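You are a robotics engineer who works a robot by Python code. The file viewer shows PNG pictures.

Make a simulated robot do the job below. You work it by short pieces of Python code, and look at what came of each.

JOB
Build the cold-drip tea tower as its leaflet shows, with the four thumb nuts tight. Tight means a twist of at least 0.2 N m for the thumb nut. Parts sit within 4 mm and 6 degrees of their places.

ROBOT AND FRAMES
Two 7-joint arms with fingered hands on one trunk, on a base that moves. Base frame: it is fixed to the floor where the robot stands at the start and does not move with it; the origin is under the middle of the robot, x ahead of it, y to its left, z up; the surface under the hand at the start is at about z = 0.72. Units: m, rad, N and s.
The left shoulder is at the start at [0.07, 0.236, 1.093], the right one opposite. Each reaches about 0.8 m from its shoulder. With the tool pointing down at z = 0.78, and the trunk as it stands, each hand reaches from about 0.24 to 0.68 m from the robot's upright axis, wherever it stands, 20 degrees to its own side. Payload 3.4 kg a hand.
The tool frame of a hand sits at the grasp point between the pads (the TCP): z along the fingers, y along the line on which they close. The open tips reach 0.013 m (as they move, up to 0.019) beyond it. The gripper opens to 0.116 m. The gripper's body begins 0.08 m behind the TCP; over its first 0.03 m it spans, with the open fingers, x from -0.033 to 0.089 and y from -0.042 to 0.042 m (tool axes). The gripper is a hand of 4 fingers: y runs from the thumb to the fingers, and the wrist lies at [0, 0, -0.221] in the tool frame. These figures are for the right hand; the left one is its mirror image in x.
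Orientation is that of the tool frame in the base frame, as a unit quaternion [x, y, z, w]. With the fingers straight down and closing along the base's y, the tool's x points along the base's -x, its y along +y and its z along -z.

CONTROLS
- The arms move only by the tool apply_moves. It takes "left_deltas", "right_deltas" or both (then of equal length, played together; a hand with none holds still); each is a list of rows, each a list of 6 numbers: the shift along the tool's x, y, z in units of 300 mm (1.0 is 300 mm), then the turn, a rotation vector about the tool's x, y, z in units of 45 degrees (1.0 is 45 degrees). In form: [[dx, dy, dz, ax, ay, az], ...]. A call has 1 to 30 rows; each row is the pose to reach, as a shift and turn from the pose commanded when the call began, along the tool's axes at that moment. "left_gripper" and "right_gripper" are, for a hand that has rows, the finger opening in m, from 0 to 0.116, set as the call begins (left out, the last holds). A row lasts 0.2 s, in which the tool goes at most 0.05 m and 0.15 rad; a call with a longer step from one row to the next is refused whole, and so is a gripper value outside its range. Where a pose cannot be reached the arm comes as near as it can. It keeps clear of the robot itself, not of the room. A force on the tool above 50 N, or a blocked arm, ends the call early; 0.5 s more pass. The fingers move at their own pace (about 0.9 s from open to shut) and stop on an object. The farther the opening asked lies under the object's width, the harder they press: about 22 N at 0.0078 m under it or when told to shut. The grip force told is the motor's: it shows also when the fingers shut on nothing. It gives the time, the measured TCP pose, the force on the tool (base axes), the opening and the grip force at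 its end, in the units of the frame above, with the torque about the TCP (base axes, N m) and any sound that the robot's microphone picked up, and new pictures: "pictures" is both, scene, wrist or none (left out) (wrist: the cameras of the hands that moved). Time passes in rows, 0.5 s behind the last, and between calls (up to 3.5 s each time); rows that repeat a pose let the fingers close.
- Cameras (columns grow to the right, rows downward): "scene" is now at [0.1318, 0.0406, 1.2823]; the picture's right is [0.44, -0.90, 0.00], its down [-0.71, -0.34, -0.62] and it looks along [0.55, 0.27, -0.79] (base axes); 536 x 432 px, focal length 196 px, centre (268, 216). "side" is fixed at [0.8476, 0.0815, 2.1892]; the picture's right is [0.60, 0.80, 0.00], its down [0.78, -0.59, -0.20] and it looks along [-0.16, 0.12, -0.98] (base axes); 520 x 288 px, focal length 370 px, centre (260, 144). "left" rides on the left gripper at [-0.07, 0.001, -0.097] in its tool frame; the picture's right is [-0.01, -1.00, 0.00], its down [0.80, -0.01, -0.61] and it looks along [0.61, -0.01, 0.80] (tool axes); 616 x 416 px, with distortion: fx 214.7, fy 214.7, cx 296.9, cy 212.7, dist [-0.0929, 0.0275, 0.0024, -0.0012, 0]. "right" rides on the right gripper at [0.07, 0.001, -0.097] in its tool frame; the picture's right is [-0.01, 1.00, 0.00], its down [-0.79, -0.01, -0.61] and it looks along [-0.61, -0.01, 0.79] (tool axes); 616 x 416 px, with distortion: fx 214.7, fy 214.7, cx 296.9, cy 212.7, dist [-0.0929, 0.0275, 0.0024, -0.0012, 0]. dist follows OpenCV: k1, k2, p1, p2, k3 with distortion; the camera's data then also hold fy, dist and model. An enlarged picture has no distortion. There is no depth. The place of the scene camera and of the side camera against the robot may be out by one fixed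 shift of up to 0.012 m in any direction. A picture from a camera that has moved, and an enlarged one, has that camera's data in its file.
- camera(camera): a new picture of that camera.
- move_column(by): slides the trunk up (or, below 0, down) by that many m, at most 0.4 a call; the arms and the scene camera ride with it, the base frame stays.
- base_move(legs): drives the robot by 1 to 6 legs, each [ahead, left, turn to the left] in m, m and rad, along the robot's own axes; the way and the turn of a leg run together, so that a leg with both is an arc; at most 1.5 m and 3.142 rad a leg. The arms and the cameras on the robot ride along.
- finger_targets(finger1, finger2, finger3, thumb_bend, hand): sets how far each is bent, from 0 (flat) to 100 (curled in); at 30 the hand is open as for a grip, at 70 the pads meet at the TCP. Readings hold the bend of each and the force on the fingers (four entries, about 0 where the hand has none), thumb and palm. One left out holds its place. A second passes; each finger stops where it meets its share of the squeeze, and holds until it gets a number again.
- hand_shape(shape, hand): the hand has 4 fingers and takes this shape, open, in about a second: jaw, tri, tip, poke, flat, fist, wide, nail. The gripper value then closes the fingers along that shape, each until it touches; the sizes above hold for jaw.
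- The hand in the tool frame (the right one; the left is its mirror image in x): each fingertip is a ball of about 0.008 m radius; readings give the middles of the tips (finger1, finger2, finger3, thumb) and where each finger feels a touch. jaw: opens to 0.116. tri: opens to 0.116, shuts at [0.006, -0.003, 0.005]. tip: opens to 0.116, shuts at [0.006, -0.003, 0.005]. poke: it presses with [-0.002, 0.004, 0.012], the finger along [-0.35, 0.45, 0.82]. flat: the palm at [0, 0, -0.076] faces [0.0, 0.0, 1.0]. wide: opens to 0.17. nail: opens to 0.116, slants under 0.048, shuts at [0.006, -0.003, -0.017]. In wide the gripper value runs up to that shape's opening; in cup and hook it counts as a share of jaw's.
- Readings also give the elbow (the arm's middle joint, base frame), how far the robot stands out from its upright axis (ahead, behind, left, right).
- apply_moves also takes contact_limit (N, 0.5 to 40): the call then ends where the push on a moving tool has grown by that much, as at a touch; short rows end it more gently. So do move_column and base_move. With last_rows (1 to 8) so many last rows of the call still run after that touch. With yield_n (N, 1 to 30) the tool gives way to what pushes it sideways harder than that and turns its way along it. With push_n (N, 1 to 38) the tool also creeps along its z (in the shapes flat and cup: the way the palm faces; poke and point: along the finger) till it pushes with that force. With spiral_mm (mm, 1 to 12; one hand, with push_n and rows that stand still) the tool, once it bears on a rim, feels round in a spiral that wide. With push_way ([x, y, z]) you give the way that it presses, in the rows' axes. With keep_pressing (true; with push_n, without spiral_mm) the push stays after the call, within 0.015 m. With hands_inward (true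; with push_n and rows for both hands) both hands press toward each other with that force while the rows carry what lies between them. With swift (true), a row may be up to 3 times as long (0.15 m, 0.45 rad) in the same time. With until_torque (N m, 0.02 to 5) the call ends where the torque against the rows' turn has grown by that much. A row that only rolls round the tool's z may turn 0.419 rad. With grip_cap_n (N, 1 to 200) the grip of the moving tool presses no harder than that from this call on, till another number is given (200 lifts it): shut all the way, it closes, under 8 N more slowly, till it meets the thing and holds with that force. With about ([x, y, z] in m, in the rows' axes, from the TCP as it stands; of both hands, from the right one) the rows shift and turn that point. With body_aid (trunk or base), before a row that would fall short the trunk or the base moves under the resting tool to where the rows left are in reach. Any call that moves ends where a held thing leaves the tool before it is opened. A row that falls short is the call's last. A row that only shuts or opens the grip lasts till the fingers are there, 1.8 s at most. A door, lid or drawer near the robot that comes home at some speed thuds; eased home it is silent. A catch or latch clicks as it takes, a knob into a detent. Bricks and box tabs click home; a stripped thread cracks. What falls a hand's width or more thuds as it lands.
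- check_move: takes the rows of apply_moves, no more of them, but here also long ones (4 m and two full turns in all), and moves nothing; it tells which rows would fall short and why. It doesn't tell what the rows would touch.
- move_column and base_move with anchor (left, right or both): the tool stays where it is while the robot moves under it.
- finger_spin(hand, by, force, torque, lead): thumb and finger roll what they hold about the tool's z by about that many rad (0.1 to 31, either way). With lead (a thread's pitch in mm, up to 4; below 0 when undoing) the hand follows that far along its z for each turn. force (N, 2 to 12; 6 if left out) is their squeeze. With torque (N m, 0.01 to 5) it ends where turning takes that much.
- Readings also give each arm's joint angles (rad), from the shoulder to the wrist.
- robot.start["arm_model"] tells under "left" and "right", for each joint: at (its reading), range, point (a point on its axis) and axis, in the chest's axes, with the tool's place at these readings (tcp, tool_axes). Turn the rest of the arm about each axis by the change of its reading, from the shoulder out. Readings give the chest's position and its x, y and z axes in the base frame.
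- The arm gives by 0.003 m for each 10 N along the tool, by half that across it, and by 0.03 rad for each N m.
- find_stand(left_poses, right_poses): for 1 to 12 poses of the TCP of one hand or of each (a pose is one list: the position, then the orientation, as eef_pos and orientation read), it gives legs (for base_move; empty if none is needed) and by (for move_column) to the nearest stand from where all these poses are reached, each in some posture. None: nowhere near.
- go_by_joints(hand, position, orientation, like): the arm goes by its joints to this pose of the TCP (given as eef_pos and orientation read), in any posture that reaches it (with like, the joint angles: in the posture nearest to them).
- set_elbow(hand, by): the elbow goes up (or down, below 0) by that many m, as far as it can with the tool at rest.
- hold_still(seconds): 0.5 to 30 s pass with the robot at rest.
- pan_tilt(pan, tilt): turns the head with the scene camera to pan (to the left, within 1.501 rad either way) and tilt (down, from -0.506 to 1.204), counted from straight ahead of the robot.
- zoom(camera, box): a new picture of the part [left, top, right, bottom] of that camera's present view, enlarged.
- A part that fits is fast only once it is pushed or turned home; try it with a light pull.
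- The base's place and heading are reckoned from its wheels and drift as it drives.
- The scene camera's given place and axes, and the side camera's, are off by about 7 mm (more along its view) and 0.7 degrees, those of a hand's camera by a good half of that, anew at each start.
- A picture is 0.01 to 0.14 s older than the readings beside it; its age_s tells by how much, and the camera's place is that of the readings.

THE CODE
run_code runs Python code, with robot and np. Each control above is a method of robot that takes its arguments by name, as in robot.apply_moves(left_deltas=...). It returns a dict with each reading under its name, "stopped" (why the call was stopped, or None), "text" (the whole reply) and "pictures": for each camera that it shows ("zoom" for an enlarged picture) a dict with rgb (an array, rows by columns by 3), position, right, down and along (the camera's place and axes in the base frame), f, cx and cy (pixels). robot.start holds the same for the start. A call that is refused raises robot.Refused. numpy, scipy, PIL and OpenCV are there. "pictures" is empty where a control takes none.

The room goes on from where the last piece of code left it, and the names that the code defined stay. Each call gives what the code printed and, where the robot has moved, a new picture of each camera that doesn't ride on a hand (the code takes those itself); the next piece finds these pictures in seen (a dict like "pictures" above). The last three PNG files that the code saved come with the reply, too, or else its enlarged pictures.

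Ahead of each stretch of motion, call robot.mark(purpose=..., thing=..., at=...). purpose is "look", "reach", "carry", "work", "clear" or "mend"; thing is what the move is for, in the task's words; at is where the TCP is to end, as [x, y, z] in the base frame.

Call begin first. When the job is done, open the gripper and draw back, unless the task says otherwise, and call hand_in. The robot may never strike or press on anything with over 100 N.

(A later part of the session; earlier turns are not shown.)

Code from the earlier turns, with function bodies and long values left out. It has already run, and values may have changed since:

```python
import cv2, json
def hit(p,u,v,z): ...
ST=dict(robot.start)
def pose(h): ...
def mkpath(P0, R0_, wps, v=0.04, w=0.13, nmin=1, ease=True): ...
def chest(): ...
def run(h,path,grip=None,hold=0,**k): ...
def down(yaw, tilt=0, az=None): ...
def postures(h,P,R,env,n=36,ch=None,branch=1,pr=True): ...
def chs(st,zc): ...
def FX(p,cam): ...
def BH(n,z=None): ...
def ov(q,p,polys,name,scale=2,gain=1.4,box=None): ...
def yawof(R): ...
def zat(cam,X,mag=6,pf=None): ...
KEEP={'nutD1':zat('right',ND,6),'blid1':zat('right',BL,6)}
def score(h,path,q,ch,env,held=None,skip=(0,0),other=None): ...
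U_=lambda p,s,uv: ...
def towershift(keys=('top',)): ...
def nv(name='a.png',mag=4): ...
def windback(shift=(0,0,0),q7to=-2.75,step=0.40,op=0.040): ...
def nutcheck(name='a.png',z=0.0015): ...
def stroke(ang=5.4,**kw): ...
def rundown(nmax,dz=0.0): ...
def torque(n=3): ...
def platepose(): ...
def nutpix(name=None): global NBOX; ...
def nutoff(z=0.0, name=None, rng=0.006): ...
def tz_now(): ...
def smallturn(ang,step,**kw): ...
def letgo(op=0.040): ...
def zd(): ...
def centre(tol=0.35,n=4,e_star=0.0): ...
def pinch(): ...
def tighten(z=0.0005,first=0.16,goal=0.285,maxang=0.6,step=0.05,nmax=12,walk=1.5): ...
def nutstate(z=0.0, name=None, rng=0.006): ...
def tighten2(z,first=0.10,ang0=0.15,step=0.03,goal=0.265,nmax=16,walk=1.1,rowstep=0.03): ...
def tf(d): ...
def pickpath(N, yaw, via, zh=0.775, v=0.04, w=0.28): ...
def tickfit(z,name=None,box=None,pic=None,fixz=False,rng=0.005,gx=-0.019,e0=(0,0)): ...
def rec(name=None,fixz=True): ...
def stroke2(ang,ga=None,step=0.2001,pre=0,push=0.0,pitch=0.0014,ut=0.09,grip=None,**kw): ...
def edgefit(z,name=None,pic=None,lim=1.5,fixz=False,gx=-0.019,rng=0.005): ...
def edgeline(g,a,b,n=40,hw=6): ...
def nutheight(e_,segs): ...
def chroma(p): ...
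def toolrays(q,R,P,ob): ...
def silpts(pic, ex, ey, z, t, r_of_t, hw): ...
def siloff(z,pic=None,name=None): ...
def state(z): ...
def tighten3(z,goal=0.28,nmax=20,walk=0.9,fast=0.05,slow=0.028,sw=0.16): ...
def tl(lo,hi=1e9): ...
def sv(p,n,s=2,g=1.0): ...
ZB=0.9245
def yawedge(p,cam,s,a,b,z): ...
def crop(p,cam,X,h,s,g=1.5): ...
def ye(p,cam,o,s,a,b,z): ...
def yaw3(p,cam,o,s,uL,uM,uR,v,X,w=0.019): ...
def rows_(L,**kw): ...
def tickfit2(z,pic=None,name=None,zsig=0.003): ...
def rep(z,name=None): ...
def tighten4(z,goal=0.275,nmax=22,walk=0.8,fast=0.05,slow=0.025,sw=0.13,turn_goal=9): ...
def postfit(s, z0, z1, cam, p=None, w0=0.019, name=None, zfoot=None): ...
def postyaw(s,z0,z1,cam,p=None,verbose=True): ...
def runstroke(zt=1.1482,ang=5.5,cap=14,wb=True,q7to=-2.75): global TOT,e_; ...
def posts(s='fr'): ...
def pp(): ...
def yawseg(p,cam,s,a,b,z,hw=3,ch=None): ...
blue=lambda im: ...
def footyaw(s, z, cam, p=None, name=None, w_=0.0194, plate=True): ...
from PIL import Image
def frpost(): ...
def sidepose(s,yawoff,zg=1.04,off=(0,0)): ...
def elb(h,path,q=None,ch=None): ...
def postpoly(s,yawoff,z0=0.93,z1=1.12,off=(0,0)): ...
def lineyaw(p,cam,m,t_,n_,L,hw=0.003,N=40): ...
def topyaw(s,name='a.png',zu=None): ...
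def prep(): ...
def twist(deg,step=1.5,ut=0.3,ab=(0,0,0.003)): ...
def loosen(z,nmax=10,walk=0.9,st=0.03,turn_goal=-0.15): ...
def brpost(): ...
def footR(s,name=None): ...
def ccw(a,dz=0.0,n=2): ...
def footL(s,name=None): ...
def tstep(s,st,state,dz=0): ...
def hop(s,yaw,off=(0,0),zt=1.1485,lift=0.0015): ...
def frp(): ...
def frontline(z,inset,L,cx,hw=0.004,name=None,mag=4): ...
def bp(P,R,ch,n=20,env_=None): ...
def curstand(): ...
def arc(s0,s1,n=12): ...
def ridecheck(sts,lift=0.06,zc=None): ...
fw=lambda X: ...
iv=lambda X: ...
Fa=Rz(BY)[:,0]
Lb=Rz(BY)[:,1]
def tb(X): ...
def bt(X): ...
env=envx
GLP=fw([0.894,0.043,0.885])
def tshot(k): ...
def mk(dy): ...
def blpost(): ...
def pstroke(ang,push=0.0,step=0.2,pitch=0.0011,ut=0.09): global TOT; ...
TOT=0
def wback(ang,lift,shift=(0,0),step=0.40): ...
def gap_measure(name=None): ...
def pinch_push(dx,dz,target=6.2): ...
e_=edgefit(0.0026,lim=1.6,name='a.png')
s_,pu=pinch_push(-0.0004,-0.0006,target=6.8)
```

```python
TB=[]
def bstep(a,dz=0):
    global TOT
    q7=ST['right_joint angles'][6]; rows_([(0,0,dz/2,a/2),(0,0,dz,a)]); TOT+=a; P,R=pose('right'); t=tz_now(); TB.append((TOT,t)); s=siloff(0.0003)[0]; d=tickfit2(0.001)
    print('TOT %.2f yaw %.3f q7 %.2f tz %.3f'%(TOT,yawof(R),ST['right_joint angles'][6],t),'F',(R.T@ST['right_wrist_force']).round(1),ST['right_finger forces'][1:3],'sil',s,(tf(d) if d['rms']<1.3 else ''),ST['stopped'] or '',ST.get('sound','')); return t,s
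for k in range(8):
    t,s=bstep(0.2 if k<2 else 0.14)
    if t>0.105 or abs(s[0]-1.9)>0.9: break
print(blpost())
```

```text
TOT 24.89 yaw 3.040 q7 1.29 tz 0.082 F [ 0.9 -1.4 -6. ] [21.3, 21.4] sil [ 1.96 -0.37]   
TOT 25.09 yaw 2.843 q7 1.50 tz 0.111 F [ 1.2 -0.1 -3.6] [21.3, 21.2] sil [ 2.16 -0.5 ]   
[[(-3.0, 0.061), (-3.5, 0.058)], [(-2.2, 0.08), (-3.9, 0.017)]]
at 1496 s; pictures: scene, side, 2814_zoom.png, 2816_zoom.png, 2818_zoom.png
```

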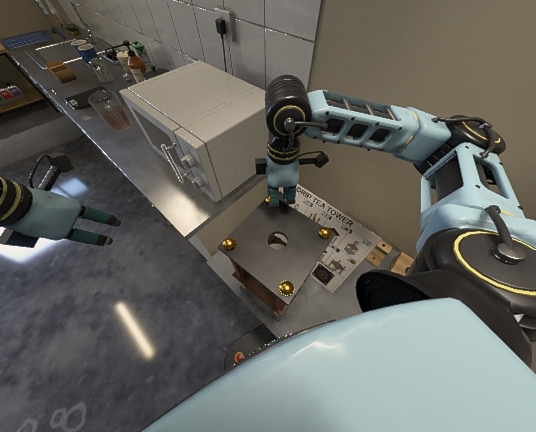

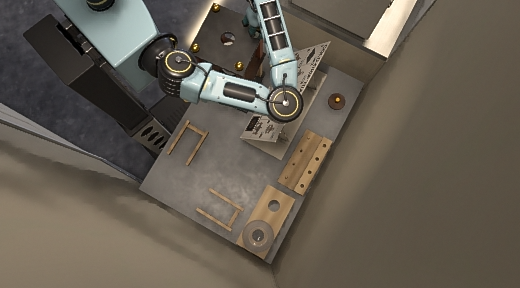

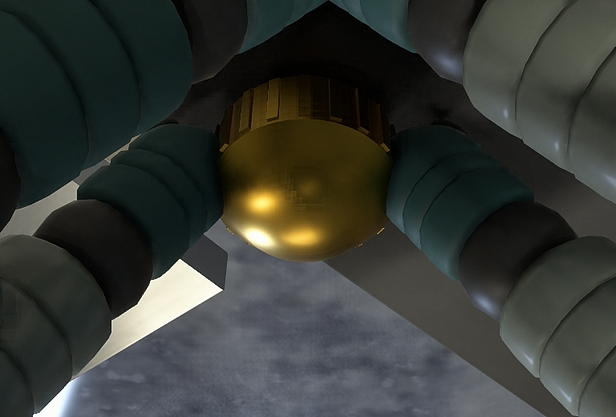

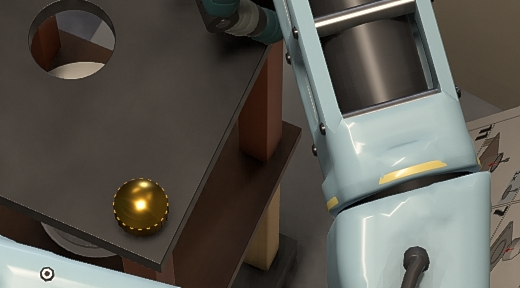

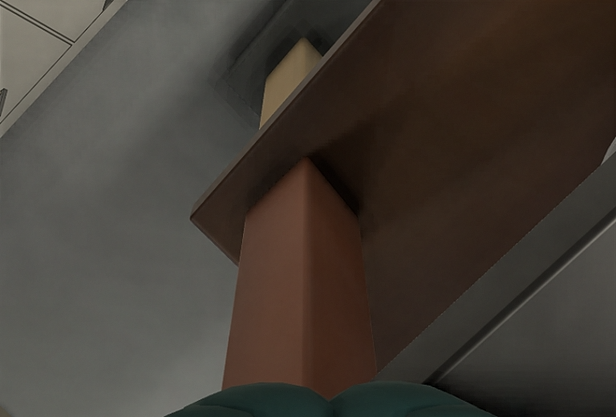

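```python
for k in range(6):
    t,s=bstep(0.09 if k<3 else 0.07,dz=0.0007 if k==0 else 0)
    if abs(s[0]-1.9)>0.8 or t>0.24: break
    if k==2: print(blpost())
print(blpost())
```

```text
TOT 25.18 yaw 2.747 q7 1.60 tz 0.097 F [-0.2 -0.8 -5.5] [21.0, 22.0] sil [ 1.76 -0.58]   
TOT 25.27 yaw 2.659 q7 1.70 tz 0.115 F [-0.3 -0.6 -5. ] [21.5, 21.6] sil [ 1.82 -0.65]   
TOT 25.36 yaw 2.570 q7 1.79 tz 0.145 F [ 0.1  0.5 -4.9] [21.6, 21.8] sil [ 1.78 -0.24]   
[[(-4.4, 0.062), (-4.6, 0.064)], [(-4.2, 0.078), (-4.1, 0.007)]]
TOT 25.43 yaw 2.503 q7 1.86 tz 0.150 F [-1.3 -0.1 -4.9] [21.8, 22.1] sil [ 1.66 -0.29]   
TOT 25.50 yaw 2.433 q7 1.94 tz 0.174 F [ 1.1 -0.4 -7. ] [21.8, 22.2] sil [ 1.83 -0.32]   
TOT 25.57 yaw 2.362 q7 2.02 tz 0.205 F [ 0.7 -0.6 -4.6] [22.0, 22.1] sil [ 1.95 -0.26]   
[[(-3.6, 0.055), (-4.6, 0.067)], [(-1.8, 0.051), (-1.6, 0.312)]]
at 1502 s; pictures: scene, side, 2841_zoom.png, 2843_zoom.png, 2845_zoom.png
```

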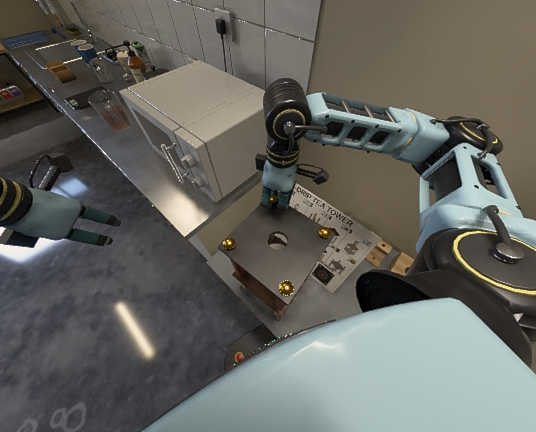

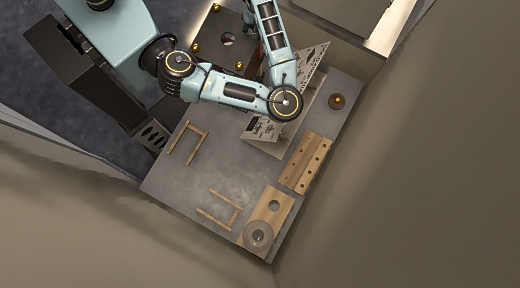

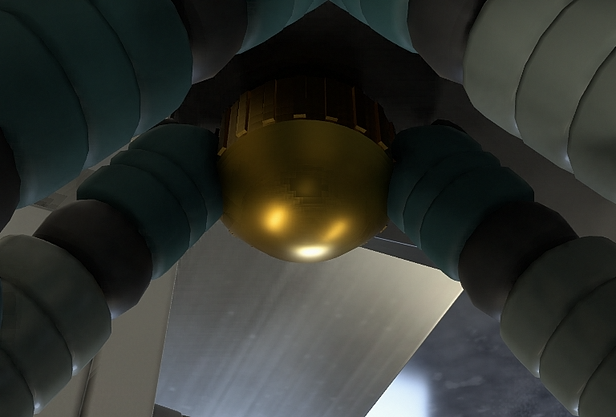

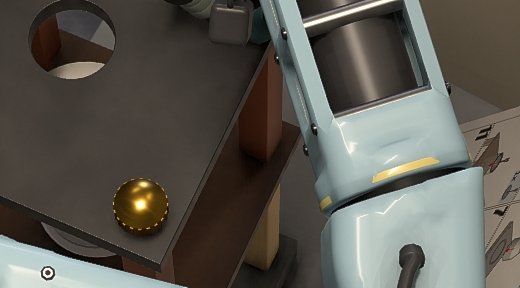

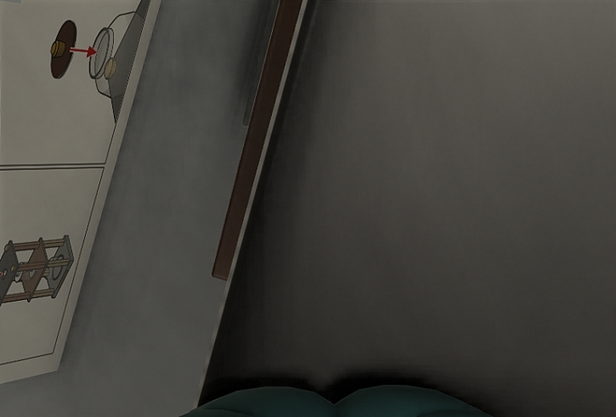

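```python
for k in range(8):
    t,s=bstep(0.06 if k<3 else 0.045,dz=-0.0005 if k<2 else 0); m=np.mean([v for _,v in TB[-3:]])
    if abs(s[0]-2.0)>0.75 or m>0.258 or t<0.14: break
print(np.polyfit([a for a,_ in TB[2:]],[b for _,b in TB[2:]],1)@[TOT,1],blpost()[0])
```

```text
TOT 25.63 yaw 2.299 q7 2.08 tz 0.195 F [-0.9 -0.5 -3.2] [22.0, 22.1] sil [ 1.95 -0.18]   
TOT 25.69 yaw 2.244 q7 2.14 tz 0.160 F [ 0.8  1.  -2.4] [22.5, 22.0] sil [ 1.95 -0.04]   
TOT 25.75 yaw 2.190 q7 2.20 tz 0.244 F [ 2.5  0.6 -3.5] [22.6, 22.1] sil [ 2.13 -0.03]   
TOT 25.79 yaw 2.145 q7 2.25 tz 0.212 F [ 1.8 -0.2 -4.9] [22.6, 22.8] sil [ 1.87 -0.08] {'e': array([ 0.3 , -0.33]), 'z': 0.00163, 'n': 8, 'rms': 0.32, 'ph': 0.294, 'pt': -0.073}  
TOT 25.84 yaw 2.097 q7 2.30 tz 0.229 F [ 0.6  0.1 -3.2] [22.8, 22.6] sil [ 1.99 -0.06] {'e': array([ 0.15, -0.35]), 'z': 0.00192, 'n': 9, 'rms': 0.16, 'ph': 0.026, 'pt': -0.076}  
TOT 25.88 yaw 2.050 q7 2.35 tz 0.262 F [ 1.8 -0.2 -3.5] [22.8, 22.8] sil [ 2.16 -0.13] {'e': array([ 0.1 , -0.37]), 'z': 0.00207, 'n': 9, 'rms': 0.38, 'ph': 0.065, 'pt': -0.084}  
TOT 25.93 yaw 2.006 q7 2.40 tz 0.267 F [ 0.3  0.3 -4. ] [23.2, 23.0] sil [ 1.97 -0.15] {'e': array([ 0.26, -0.33]), 'z': 0.00172, 'n': 10, 'rms': 0.2, 'ph': 0.103, 'pt': -0.091}  
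TOT 25.97 yaw 1.962 q7 2.44 tz 0.253 F [ 0.7 -0.4 -5. ] [23.2, 23.6] sil [ 1.9  -0.24] {'e': array([ 0.23, -0.35]), 'z': 0.00166, 'n': 10, 'rms': 0.44, 'ph': 0.139, 'pt': -0.098}  
0.2643092828456721 [(-5.6, 0.037), (-5.5, 0.035)]
at 1508 s; pictures: scene, side, 2870_zoom.png, 2872_zoom.png, 2874_zoom.png
```

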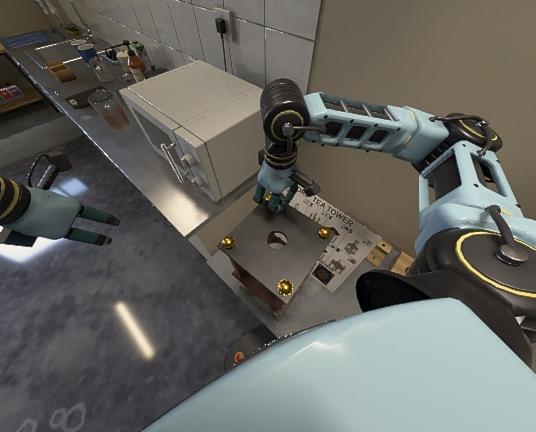

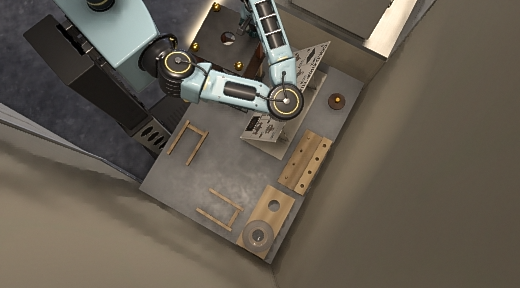

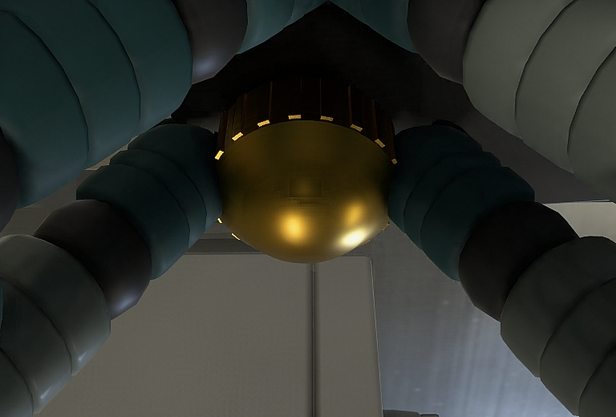

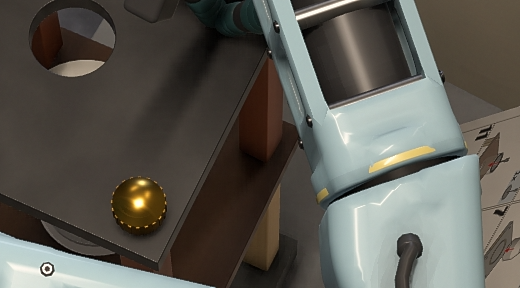

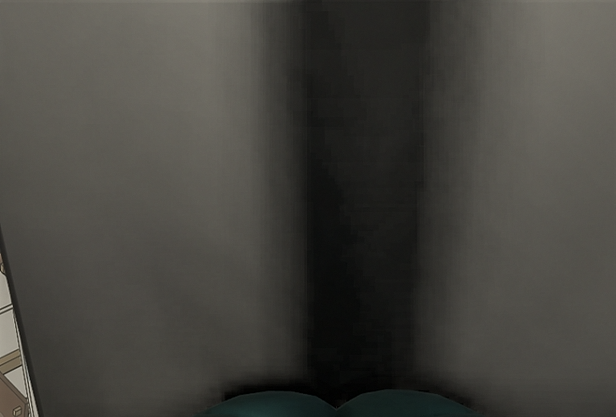

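```python
ccw(0.16,dz=-0.0018); print(footyaw('bl',ZB,'side'),footyaw('bl',ZB,'side'),footyaw('bl',ZB,'side',name='a.png'),towershift(('top',)),tf(tickfit2(0.0018)))
print([k for k in KEEP])
```

```text
yaw 2.113 q7 2.28 tz -0.033 F [-0.3  0.3 -0. ] [2.42 0.03]  
[(-6.5, 0.08), (-4.5, 0.056)] [(-6.1, 0.061), (-4.2, 0.053)] [(-5.2, 0.056), (-3.6, 0.059)] {'ctr': [0.1, 1.2]} {'e': array([ 0.19, -0.34]), 'z': 0.00228, 'n': 6, 'rms': 0.29, 'ph': 0.119, 'pt': 0.033}
['nutD1', 'blid1', 'nutD2', 'blid2', 'glR', 'glS', 'glD', 'loc_rightfl', 'loc_rightbl', 'loc_scenefl', 'loc_scenebl', 'loc_scenefr', 'loc_scenebr', 'blstud', 'blstud2']
at 1509 s; pictures: scene, side, a.png
```

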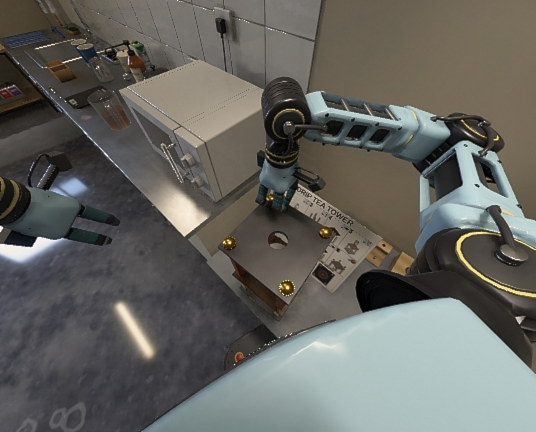

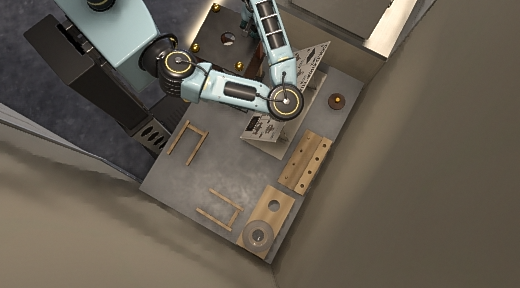

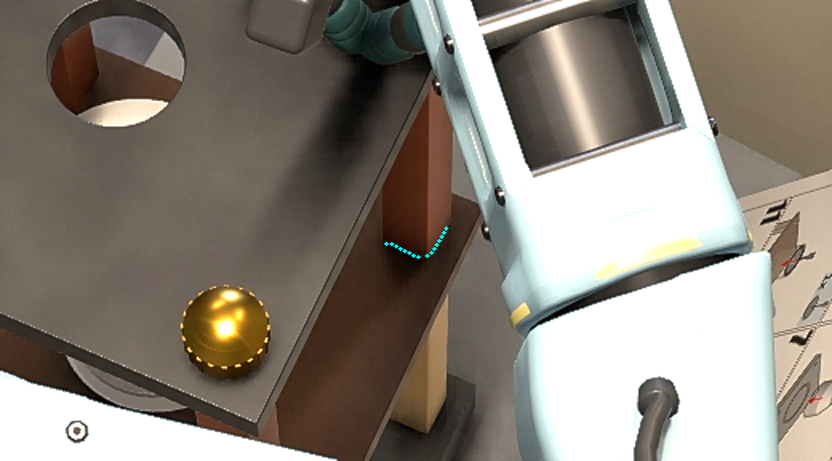

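```python
def getp(k):
    v=KEEP[k]; return v if isinstance(v,dict) else [a for a in v if isinstance(a,dict)][0]
ims=[np.clip(np.asarray(getp(k)['rgb'])*1.3,0,255).astype('uint8') for k in ('glS','glD','glR','blid1','blid2')]
ims=[cv2.resize(i,(616,416)) for i in ims]; ims.append(cv2.resize(np.clip(np.asarray(zat('side',GLP,6)['rgb'])*1.3,0,255).astype('uint8'),(616,416)))
Image.fromarray(np.vstack([np.hstack(ims[:3]),np.hstack(ims[3:])])).save('a.png')
import glob; print([f for f in glob.glob('*.png') if not f[0].isdigit()])
```

```text
['leaf.png', 'a.png', 'c.png', 'left.png', 'b.png', 'right.png']
at 1509 s; pictures: a.png
```

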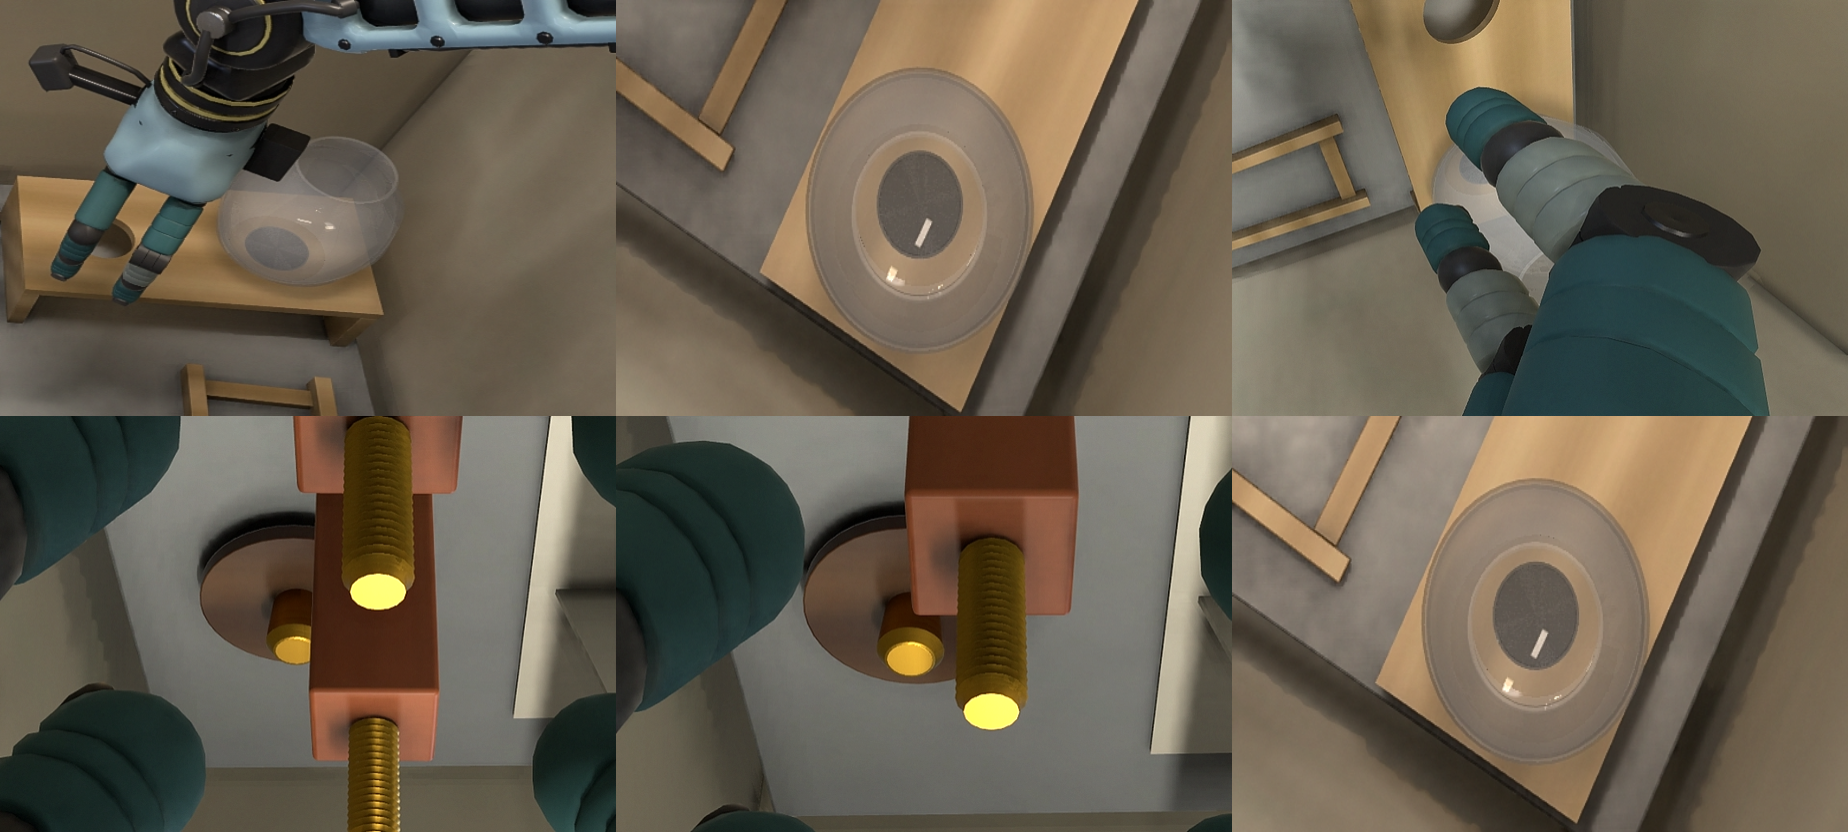

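```python
im=Image.open('leaf.png'); print(im.size); im.save('a.png')
p=zat('side',bt([0.60,0.30,0.76]),6); sv(p,'b.png',2,1.4)
p=zat('side',GLP,6); KEEP['glD2']=p; sv(p,'c.png',2.5,1.4)
```

```text
(1072, 864)
at 1509 s; pictures: a.png, b.png, c.png
```

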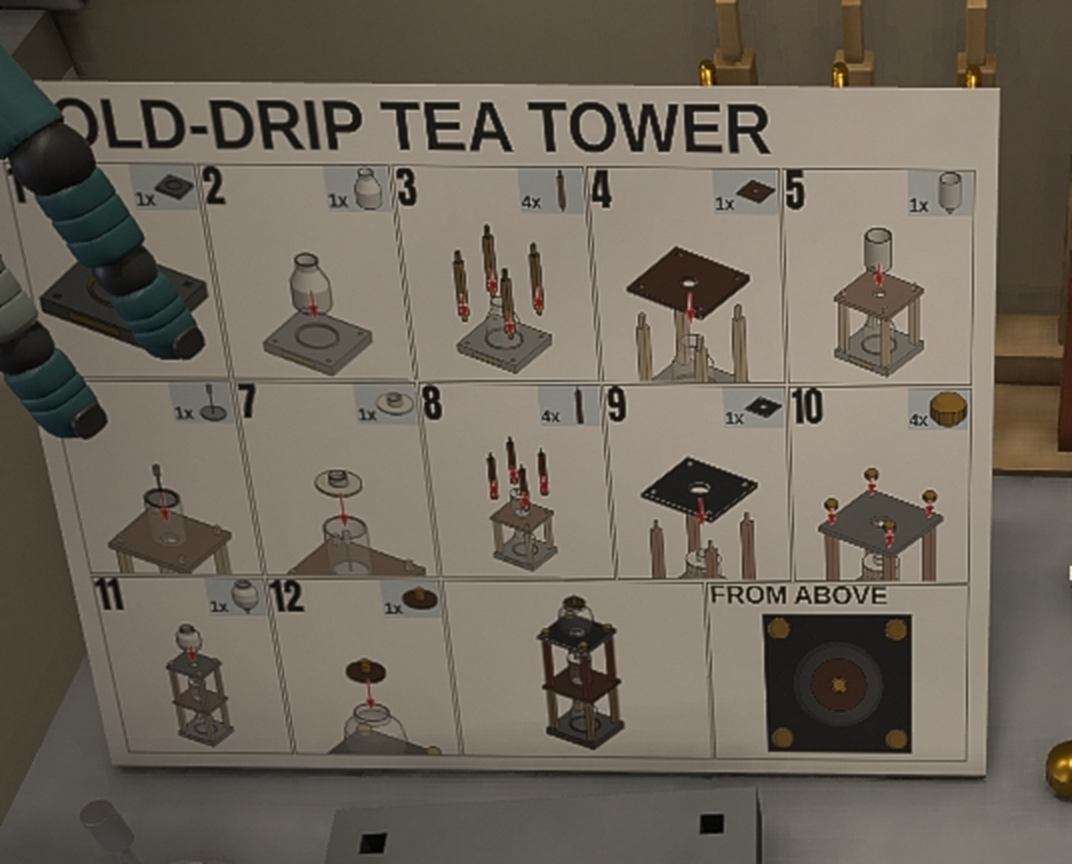

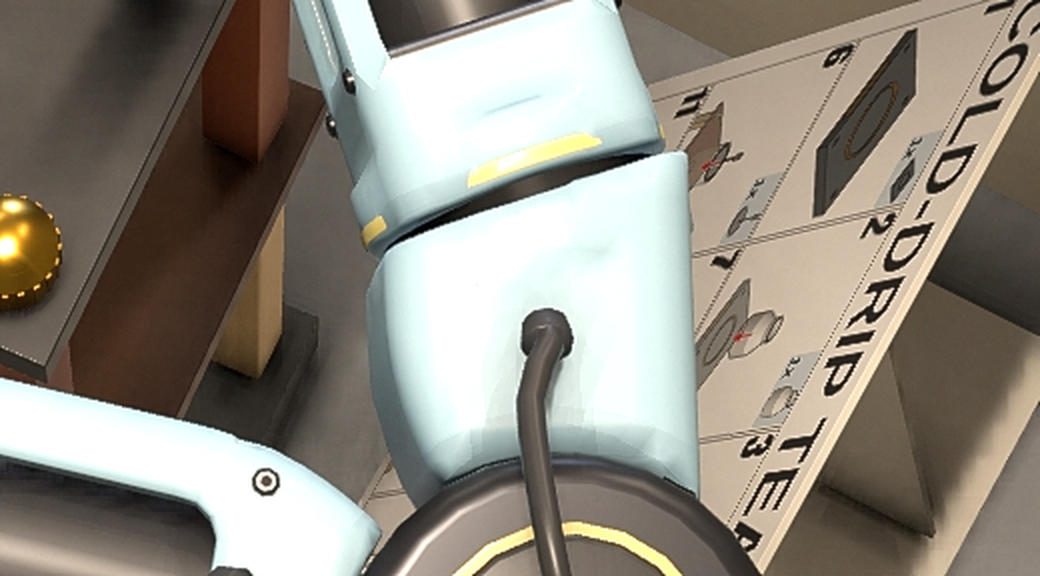

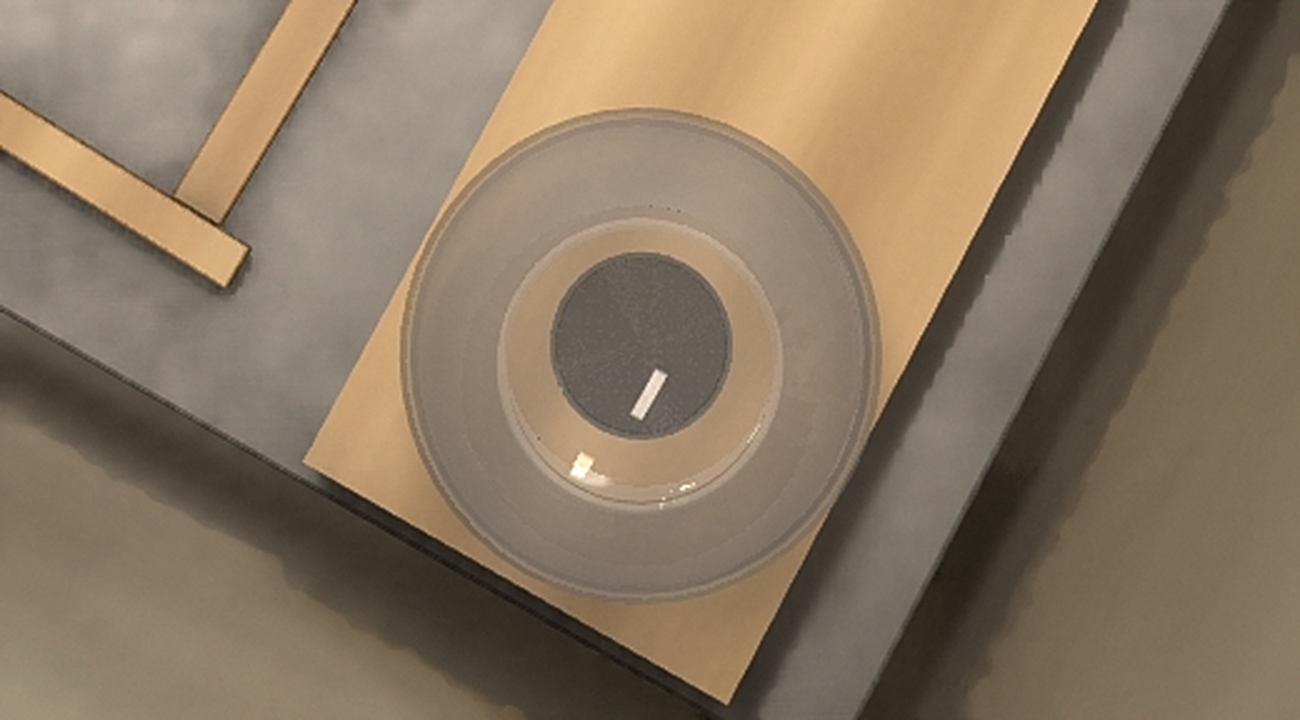

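```python
q=FX(p,'side'); G1=hit(q,639/2.5,362/2.5,0.896); print(G1,tb(G1),GLP,np.linalg.norm(hit(q,497/2.5,362/2.5,0.896)-hit(q,783/2.5,362/2.5,0.896))/2, hit(q,641/2.5,346/2.5,0.781))
GLP=np.r_[G1[:2],0.89]
envg={k:v for k,v in env.items() if k!='globe'}
for zc in (1.31,):
    for yaw in (-1.16,-0.37,0.41):
        print('yaw',yaw); postures('right',GLP,down(yaw),envg,n=24,ch=chs(curstand(),zc))
```

```text
[0.8875 0.0298 0.896 ] [ 0.8284 -0.3348  0.896 ] [0.8889 0.0318 0.885 ] 0.03270109769463256 [0.8885 0.0293 0.781 ]
yaw -1.16
[-0.76  0.4   1.45  1.27 -2.34  1.57  2.97] E [ 0.53 -0.26  1.13] clr 0.036 rightwall self 0.100 mar 0.03
[-0.58  0.39  1.59  1.27 -2.57  1.66  2.86] E [ 0.54 -0.23  1.11] clr 0.036 rightwall self 0.099 mar 0.15
[-0.41  0.41  1.73  1.27 -2.8   1.72  2.72] E [ 0.56 -0.2   1.09] clr 0.036 rightwall self 0.101 mar 0.06
[0.11 0.58 2.11 1.27 2.76 1.72 2.28] E [ 0.62 -0.11  1.09] clr 0.036 rightwall self 0.122 mar 0.10
[0.27 0.67 2.22 1.27 2.53 1.65 2.15] E [ 0.65 -0.09  1.11] clr 0.036 rightwall self 0.132 mar 0.33
[0.44 0.77 2.31 1.27 2.31 1.55 2.04] E [ 0.67 -0.07  1.14] clr 0.036 rightwall self 0.144 mar 0.25
[0.61 0.89 2.39 1.27 2.1  1.43 1.95] E [ 0.69 -0.07  1.17] clr 0.036 rightwall self 0.155 mar 0.17
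[0.79 1.01 2.45 1.27 1.9  1.29 1.89] E [ 0.71 -0.07  1.2 ] clr 0.036 rightwall self 0.165 mar 0.12
[1.01 1.14 2.46 1.27 1.69 1.15 1.86] E [ 0.72 -0.08  1.24] clr 0.036 rightwall self 0.173 mar 0.10
[1.3  1.26 2.4  1.27 1.47 1.   1.86] E [ 0.73 -0.1   1.27] clr 0.036 rightwall self 0.180 mar 0.17
[1.79 1.37 2.12 1.27 1.23 0.86 1.9 ] E [ 0.73 -0.12  1.3 ] clr 0.036 rightwall self 0.184 mar 0.44
[2.68 1.41 1.45 1.27 0.95 0.73 1.99] E [ 0.72 -0.15  1.33] clr 0.036 rightwall self 0.185 mar 0.28
[-0.46  1.74 -1.69  1.27  0.95  0.73  1.99] E [ 0.72 -0.15  1.33] clr 0.036 rightwall self 0.185 mar 0.69
[ 0.32  1.8  -2.24  1.27  0.6   0.63  2.16] E [ 0.71 -0.18  1.34] clr 0.036 rightwall self 0.183 mar 0.32
[ 0.73  1.92 -2.43  1.27  0.19  0.57  2.4 ] E [ 0.69 -0.21  1.35] clr 0.036 rightwall self 0.178 mar 0.13
[ 0.99  2.04 -2.47  1.27 -0.26  0.57  2.67] E [ 0.66 -0.24  1.35] clr 0.036 rightwall self 0.171 mar 0.10
[ 1.19  2.17 -2.43  1.27 -0.67  0.64  2.9 ] E [ 0.64 -0.27  1.34] clr 0.036 rightwall self 0.162 mar 0.10
yaw -0.37
[-1.1   0.48  1.19  1.27 -1.93  1.32  2.34] E [ 0.54 -0.3   1.2 ] clr 0.036 rightwall self 0.110 mar 0.05
[-0.93  0.43  1.32  1.27 -2.13  1.45  2.27] E [ 0.53 -0.29  1.16] clr 0.036 rightwall self 0.104 mar 0.22
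[-0.76  0.4   1.45  1.27 -2.34  1.57  2.18] E [ 0.53 -0.26  1.13] clr 0.036 rightwall self 0.100 mar 0.39
[-0.58  0.39  1.59  1.27 -2.57  1.66  2.07] E [ 0.54 -0.23  1.11] clr 0.036 rightwall self 0.099 mar 0.30
[-0.41  0.41  1.73  1.27 -2.8   1.72  1.93] E [ 0.56 -0.2   1.09] clr 0.036 rightwall self 0.101 mar 0.06
[0.11 0.58 2.11 1.27 2.76 1.72 1.49] E [ 0.62 -0.11  1.09] clr 0.036 rightwall self 0.122 mar 0.10
[0.27 0.67 2.22 1.27 2.53 1.65 1.36] E [ 0.65 -0.09  1.11] clr 0.036 rightwall self 0.132 mar 0.33
[0.44 0.77 2.31 1.27 2.31 1.55 1.25] E [ 0.67 -0.07  1.14] clr 0.036 rightwall self 0.144 mar 0.25
[0.61 0.89 2.39 1.27 2.1  1.43 1.16] E [ 0.69 -0.07  1.17] clr 0.036 rightwall self 0.155 mar 0.17
[0.79 1.01 2.45 1.27 1.9  1.29 1.1 ] E [ 0.71 -0.07  1.2 ] clr 0.036 rightwall self 0.165 mar 0.12
[1.01 1.14 2.46 1.27 1.69 1.15 1.07] E [ 0.72 -0.08  1.24] clr 0.036 rightwall self 0.173 mar 0.10
[1.3  1.26 2.4  1.27 1.47 1.   1.07] E [ 0.73 -0.1   1.27] clr 0.036 rightwall self 0.180 mar 0.17
[1.79 1.37 2.12 1.27 1.23 0.86 1.11] E [ 0.73 -0.12  1.3 ] clr 0.036 rightwall self 0.184 mar 0.44
[2.68 1.41 1.45 1.27 0.95 0.73 1.2 ] E [ 0.72 -0.15  1.33] clr 0.036 rightwall self 0.185 mar 0.28
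[-0.46  1.74 -1.69  1.27  0.95  0.73  1.2 ] E [ 0.72 -0.15  1.33] clr 0.036 rightwall self 0.185 mar 0.69
[ 0.32  1.8  -2.24  1.27  0.6   0.63  1.37] E [ 0.71 -0.18  1.34] clr 0.036 rightwall self 0.183 mar 0.32
[ 0.73  1.92 -2.43  1.27  0.19  0.57  1.61] E [ 0.69 -0.21  1.35] clr 0.036 rightwall self 0.178 mar 0.13
[ 0.99  2.04 -2.47  1.27 -0.26  0.57  1.88] E [ 0.66 -0.24  1.35] clr 0.036 rightwall self 0.171 mar 0.10
[ 1.19  2.17 -2.43  1.27 -0.67  0.64  2.11] E [ 0.64 -0.27  1.34] clr 0.036 rightwall self 0.162 mar 0.13
[ 1.37  2.29 -2.37  1.27 -1.    0.75  2.27] E [ 0.61 -0.29  1.32] clr 0.036 rightwall self 0.151 mar 0.20
[ 1.54  2.4  -2.29  1.27 -1.28  0.88  2.35] E [ 0.59 -0.31  1.3 ] clr 0.036 rightwall self 0.140 mar 0.16
[ 1.7   2.5  -2.19  1.27 -1.51  1.03  2.38] E [ 0.57 -0.31  1.27] clr 0.036 rightwall self 0.129 mar 0.06
yaw 0.41
[-1.1   0.48  1.19  1.27 -1.93  1.32  1.56] E [ 0.54 -0.3   1.2 ] clr 0.036 rightwall self 0.110 mar 0.05
[-0.93  0.43  1.32  1.27 -2.13  1.45  1.49] E [ 0.53 -0.29  1.16] clr 0.036 rightwall self 0.104 mar 0.22
[-0.76  0.4   1.45  1.27 -2.34  1.57  1.4 ] E [ 0.53 -0.26  1.13] clr 0.036 rightwall self 0.100 mar 0.39
[-0.58  0.39  1.59  1.27 -2.57  1.66  1.29] E [ 0.54 -0.23  1.11] clr 0.036 rightwall self 0.099 mar 0.30
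[-0.41  0.41  1.73  1.27 -2.8   1.72  1.15] E [ 0.56 -0.2   1.09] clr 0.036 rightwall self 0.101 mar 0.06
[0.11 0.58 2.11 1.27 2.76 1.72 0.71] E [ 0.62 -0.11  1.09] clr 0.036 rightwall self 0.122 mar 0.10
[0.27 0.67 2.22 1.27 2.53 1.65 0.58] E [ 0.65 -0.09  1.11] clr 0.036 rightwall self 0.132 mar 0.33
[0.44 0.77 2.31 1.27 2.31 1.55 0.47] E [ 0.67 -0.07  1.14] clr 0.036 rightwall self 0.144 mar 0.25
[0.61 0.89 2.39 1.27 2.1  1.43 0.38] E [ 0.69 -0.07  1.17] clr 0.036 rightwall self 0.155 mar 0.17
[0.79 1.01 2.45 1.27 1.9  1.29 0.32] E [ 0.71 -0.07  1.2 ] clr 0.036 rightwall self 0.165 mar 0.12
[1.01 1.14 2.46 1.27 1.69 1.15 0.29] E [ 0.72 -0.08  1.24] clr 0.036 rightwall self 0.173 mar 0.10
[1.3  1.26 2.4  1.27 1.47 1.   0.29] E [ 0.73 -0.1   1.27] clr 0.036 rightwall self 0.180 mar 0.17
[1.79 1.37 2.12 1.27 1.23 0.86 0.33] E [ 0.73 -0.12  1.3 ] clr 0.036 rightwall self 0.184 mar 0.44
[2.68 1.41 1.45 1.27 0.95 0.73 0.42] E [ 0.72 -0.15  1.33] clr 0.036 rightwall self 0.185 mar 0.28
[-0.46  1.74 -1.69  1.27  0.95  0.73  0.42] E [ 0.72 -0.15  1.33] clr 0.036 rightwall self 0.185 mar 0.69
[ 0.32  1.8  -2.24  1.27  0.6   0.63  0.59] E [ 0.71 -0.18  1.34] clr 0.036 rightwall self 0.183 mar 0.32
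[ 0.73  1.92 -2.43  1.27  0.19  0.57  0.83] E [ 0.69 -0.21  1.35] clr 0.036 rightwall self 0.178 mar 0.13
[ 0.99  2.04 -2.47  1.27 -0.26  0.57  1.1 ] E [ 0.66 -0.24  1.35] clr 0.036 rightwall self 0.171 mar 0.10
[ 1.19  2.17 -2.43  1.27 -0.67  0.64  1.33] E [ 0.64 -0.27  1.34] clr 0.036 rightwall self 0.162 mar 0.13
[ 1.37  2.29 -2.37  1.27 -1.    0.75  1.49] E [ 0.61 -0.29  1.32] clr 0.036 rightwall self 0.151 mar 0.20
[ 1.54  2.4  -2.29  1.27 -1.28  0.88  1.57] E [ 0.59 -0.31  1.3 ] clr 0.036 rightwall self 0.140 mar 0.16
[ 1.7   2.5  -2.19  1.27 -1.51  1.03  1.6 ] E [ 0.57 -0.31  1.27] clr 0.036 rightwall self 0.129 mar 0.06
at 1509 s; pictures: none, as the robot has not moved
```

```python
P,R=pose('right'); robot.mark(purpose='reach',thing='glass globe',at=[float(v) for v in GLP])
Pm=bt([0.615,0.215,1.19]); Rm=down(1.95)
path=[(P+[0,0,0.0005],R),(P+[0,0,0.002],R)]+mkpath(P+[0,0,0.002],R,[(P+[0,0,0.035],R),(Pm,Rm)],v=0.035)
path2=mkpath(Pm,Rm,[(bt([0.74,-0.02,1.14]),down(1.3)),(bt([0.815,-0.27,1.03]),down(0.55)),(np.r_[GLP[:2],0.97],down(0.40))])
s1,q1=score('right',path,ST['right_joint angles'],chest(),env,skip=(4,0)); print(s1); print(score('right',path2,q1,chest(),env)); elb('right',path2,q1)
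r=run('right',path,grip=0.045); print(r['stopped'],np.round(ST['right_joint angles'],2))
print('bl',footyaw('bl',ZB,'right',name='a.png'),footyaw('bl',ZB,'right'),'light',footyaw('bl',0.748,'right'),'br',footyaw('br',ZB,'right'),towershift(('top',)))
def backline(z,L=0.035,hw=0.005,name=None):
    m=BH('bl',z)+Fa*0.0195-Lb*0.035; p=zat('right',m,4); a=lineyaw(p,'right',m,Lb,Fa,L,hw=hw,N=40)
    if name: ov(FX(p,'right'),p,a[3],name,1.5,2.0)
    return a[:3]
print('brown',backline(ZB,name='b.png'),'base',backline(0.748,hw=0.007,name='c.png'),'black',backline(1.132,L=0.025))
```

```text
{'arm': 0.147, 'hand': 0.054, 'mar': 0.131, 'self': 0.154, 'err': 0.0}
({'arm': 0.036, 'hand': 0.032, 'mar': -0.095, 'self': 0.111, 'err': 0.0}, array([ 1.5846,  2.5761, -2.0194,  1.403 , -1.5047,  1.134 ,  1.6487]))
[0.627 0.196 1.188] [ 1.31  1.39 -1.04  2.18 -1.44  1.83  2.13] E [ 0.73 -0.08  1.33] clr 0.157 backwall
[0.648 0.163 1.183] [ 1.29  1.57 -1.04  2.24 -1.41  1.77  2.12] E [ 0.73 -0.12  1.34] clr 0.160 nuts
[0.667 0.13  1.177] [ 1.28  1.74 -1.06  2.29 -1.39  1.7   2.09] E [ 0.71 -0.17  1.35] clr 0.160 nuts
[0.685 0.096 1.17 ] [ 1.28  1.91 -1.11  2.33 -1.37  1.64  2.05] E [ 0.69 -0.21  1.37] clr 0.160 nuts
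[0.702 0.063 1.162] [ 1.29  2.07 -1.17  2.34 -1.37  1.58  2.01] E [ 0.67 -0.24  1.37] clr 0.128 rightwall
[0.719 0.029 1.154] [ 1.3   2.21 -1.24  2.35 -1.38  1.53  1.96] E [ 0.64 -0.27  1.38] clr 0.102 rightwall
[ 0.734 -0.005  1.144] [ 1.3   2.33 -1.31  2.33 -1.4   1.49  1.91] E [ 0.62 -0.29  1.38] clr 0.082 rightwall
[ 0.748 -0.04   1.134] [ 1.31  2.43 -1.39  2.3  -1.41  1.45  1.87] E [ 0.59 -0.3   1.39] clr 0.068 rightwall
[ 0.76  -0.075  1.123] [ 1.32  2.51 -1.46  2.25 -1.44  1.41  1.84] E [ 0.57 -0.31  1.39] clr 0.058 rightwall
[ 0.772 -0.109  1.11 ] [ 1.33  2.58 -1.53  2.2  -1.46  1.38  1.81] E [ 0.56 -0.32  1.39] clr 0.051 rightwall
[ 0.782 -0.144  1.096] [ 1.34  2.62 -1.6   2.12 -1.47  1.34  1.79] E [ 0.54 -0.32  1.38] clr 0.046 rightwall
[ 0.792 -0.178  1.081] [ 1.35  2.65 -1.67  2.04 -1.49  1.3   1.77] E [ 0.54 -0.33  1.38] clr 0.043 rightwall
[ 0.801 -0.212  1.064] [ 1.37  2.66 -1.74  1.94 -1.5   1.27  1.75] E [ 0.53 -0.33  1.37] clr 0.041 rightwall
[ 0.809 -0.245  1.046] [ 1.4   2.66 -1.8   1.83 -1.5   1.24  1.74] E [ 0.53 -0.33  1.36] clr 0.040 rightwall
[ 0.817 -0.277  1.025] [ 1.45  2.64 -1.87  1.7  -1.5   1.21  1.73] E [ 0.54 -0.33  1.35] clr 0.039 rightwall
[ 0.823 -0.306  1.   ] [ 1.5   2.61 -1.94  1.57 -1.51  1.17  1.69] E [ 0.54 -0.33  1.34] clr 0.041 rightwall
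[ 0.827 -0.326  0.98 ] [ 1.56  2.59 -1.99  1.46 -1.51  1.14  1.66] E [ 0.55 -0.33  1.32] clr 0.043 rightwall
[ 0.828 -0.335  0.97 ] [ 1.58  2.58 -2.02  1.4  -1.5   1.13  1.65] E [ 0.55 -0.32  1.32] clr 0.036 rightwall
None [ 1.32  1.28 -1.03  2.13 -1.47  1.86  2.12]
Traceback (most recent call last):
  File "code412", line 7, in <module>
    print('bl',footyaw('bl',ZB,'right',name='a.png'),footyaw('bl',ZB,'right'),'light',footyaw('bl',0.748,'right'),'br',footyaw('br',ZB,'right'),towershift(('top',)))
                                                                                                                       ~~~~~~~^^^^^^^^^^^^^^^^^
  File "code304", line 23, in footyaw
    off=np.array(off); f_=least_squares(lambda c:(off-c[0]-c[1]*tt)/0.00004,[0,0],loss='cauchy',x_scale=[1e-4,0.01]); res.append((round(float(np.degrees(v[2]-f_.x[1])),1),round(float(np.median(np.abs(f_.fun))*0.04),3))); polys+=[(m+ti*t_+o*n_)[None] for ti,o in zip(tt[::3],off[::3])]
                          ~~~~~~~~~~~~~^^^^^^^^^^^^^^^^^^^^^^^^^^^^^^^^^^^^^^^^^^^^^^^^^^^^^^^^^^^^^^^^^^^^^^^^^^^^^
ValueError: Residuals are not finite in the initial point.
at 1512 s; pictures: scene, side, a.png
```

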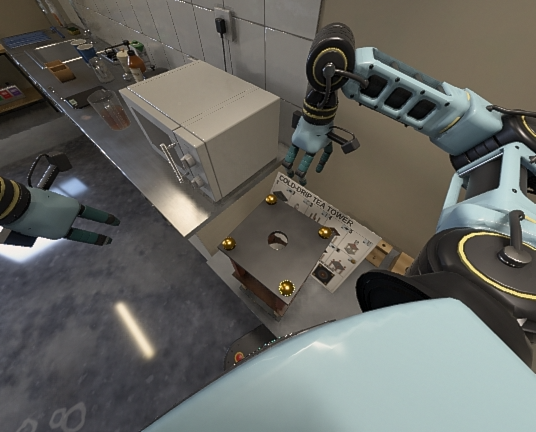

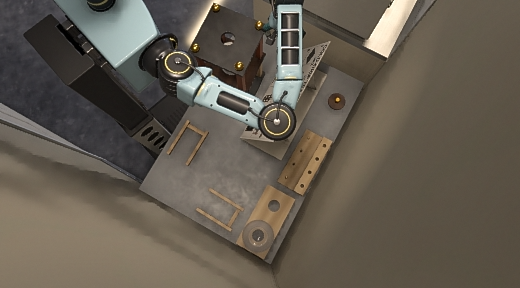

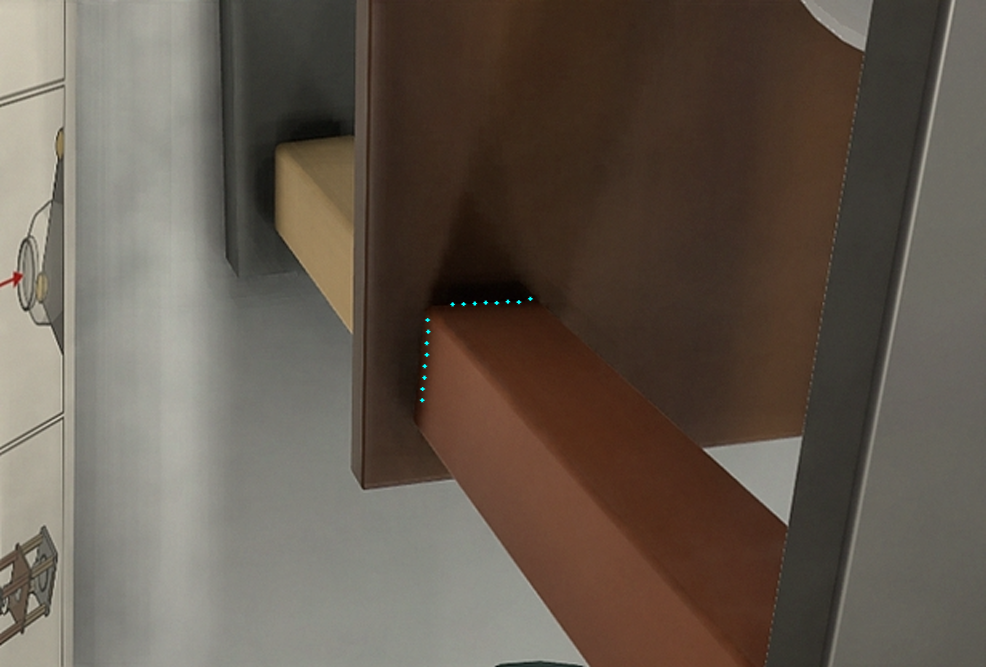

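```python
print('bl',footyaw('bl',ZB,'right'),footyaw('bl',ZB,'right'),'light',footyaw('bl',0.748,'right'),towershift(('top',)))
def backline(z,L=0.03,hw=0.005,name=None):
    m=BH('bl',z)+Fa*0.0195-Lb*0.02; p=zat('right',m,4); a=lineyaw(p,'right',m,Lb,Fa,L,hw=hw,N=40)
    if name: ov(FX(p,'right'),p,a[3],name,1.2,2.0)
    return a[:3]
print('brown',backline(ZB,name='a.png'),'base',backline(0.748,hw=0.007,name='b.png'),'black',backline(1.132,L=0.025,name='c.png'))
```

```text
bl [(-2.6, 0.077), (-4.4, 0.032)] [(-2.9, 0.075), (-4.5, 0.032)] light [(-0.7, 0.013), (-0.6, 0.017)] {'ctr': [0.3, 0.4]}
brown (0.21, np.float64(-0.58), 0.035) base (0.19, np.float64(2.61), 0.052) black (-0.35, np.float64(-0.19), 0.019)
at 1512 s; pictures: a.png, b.png, c.png
```

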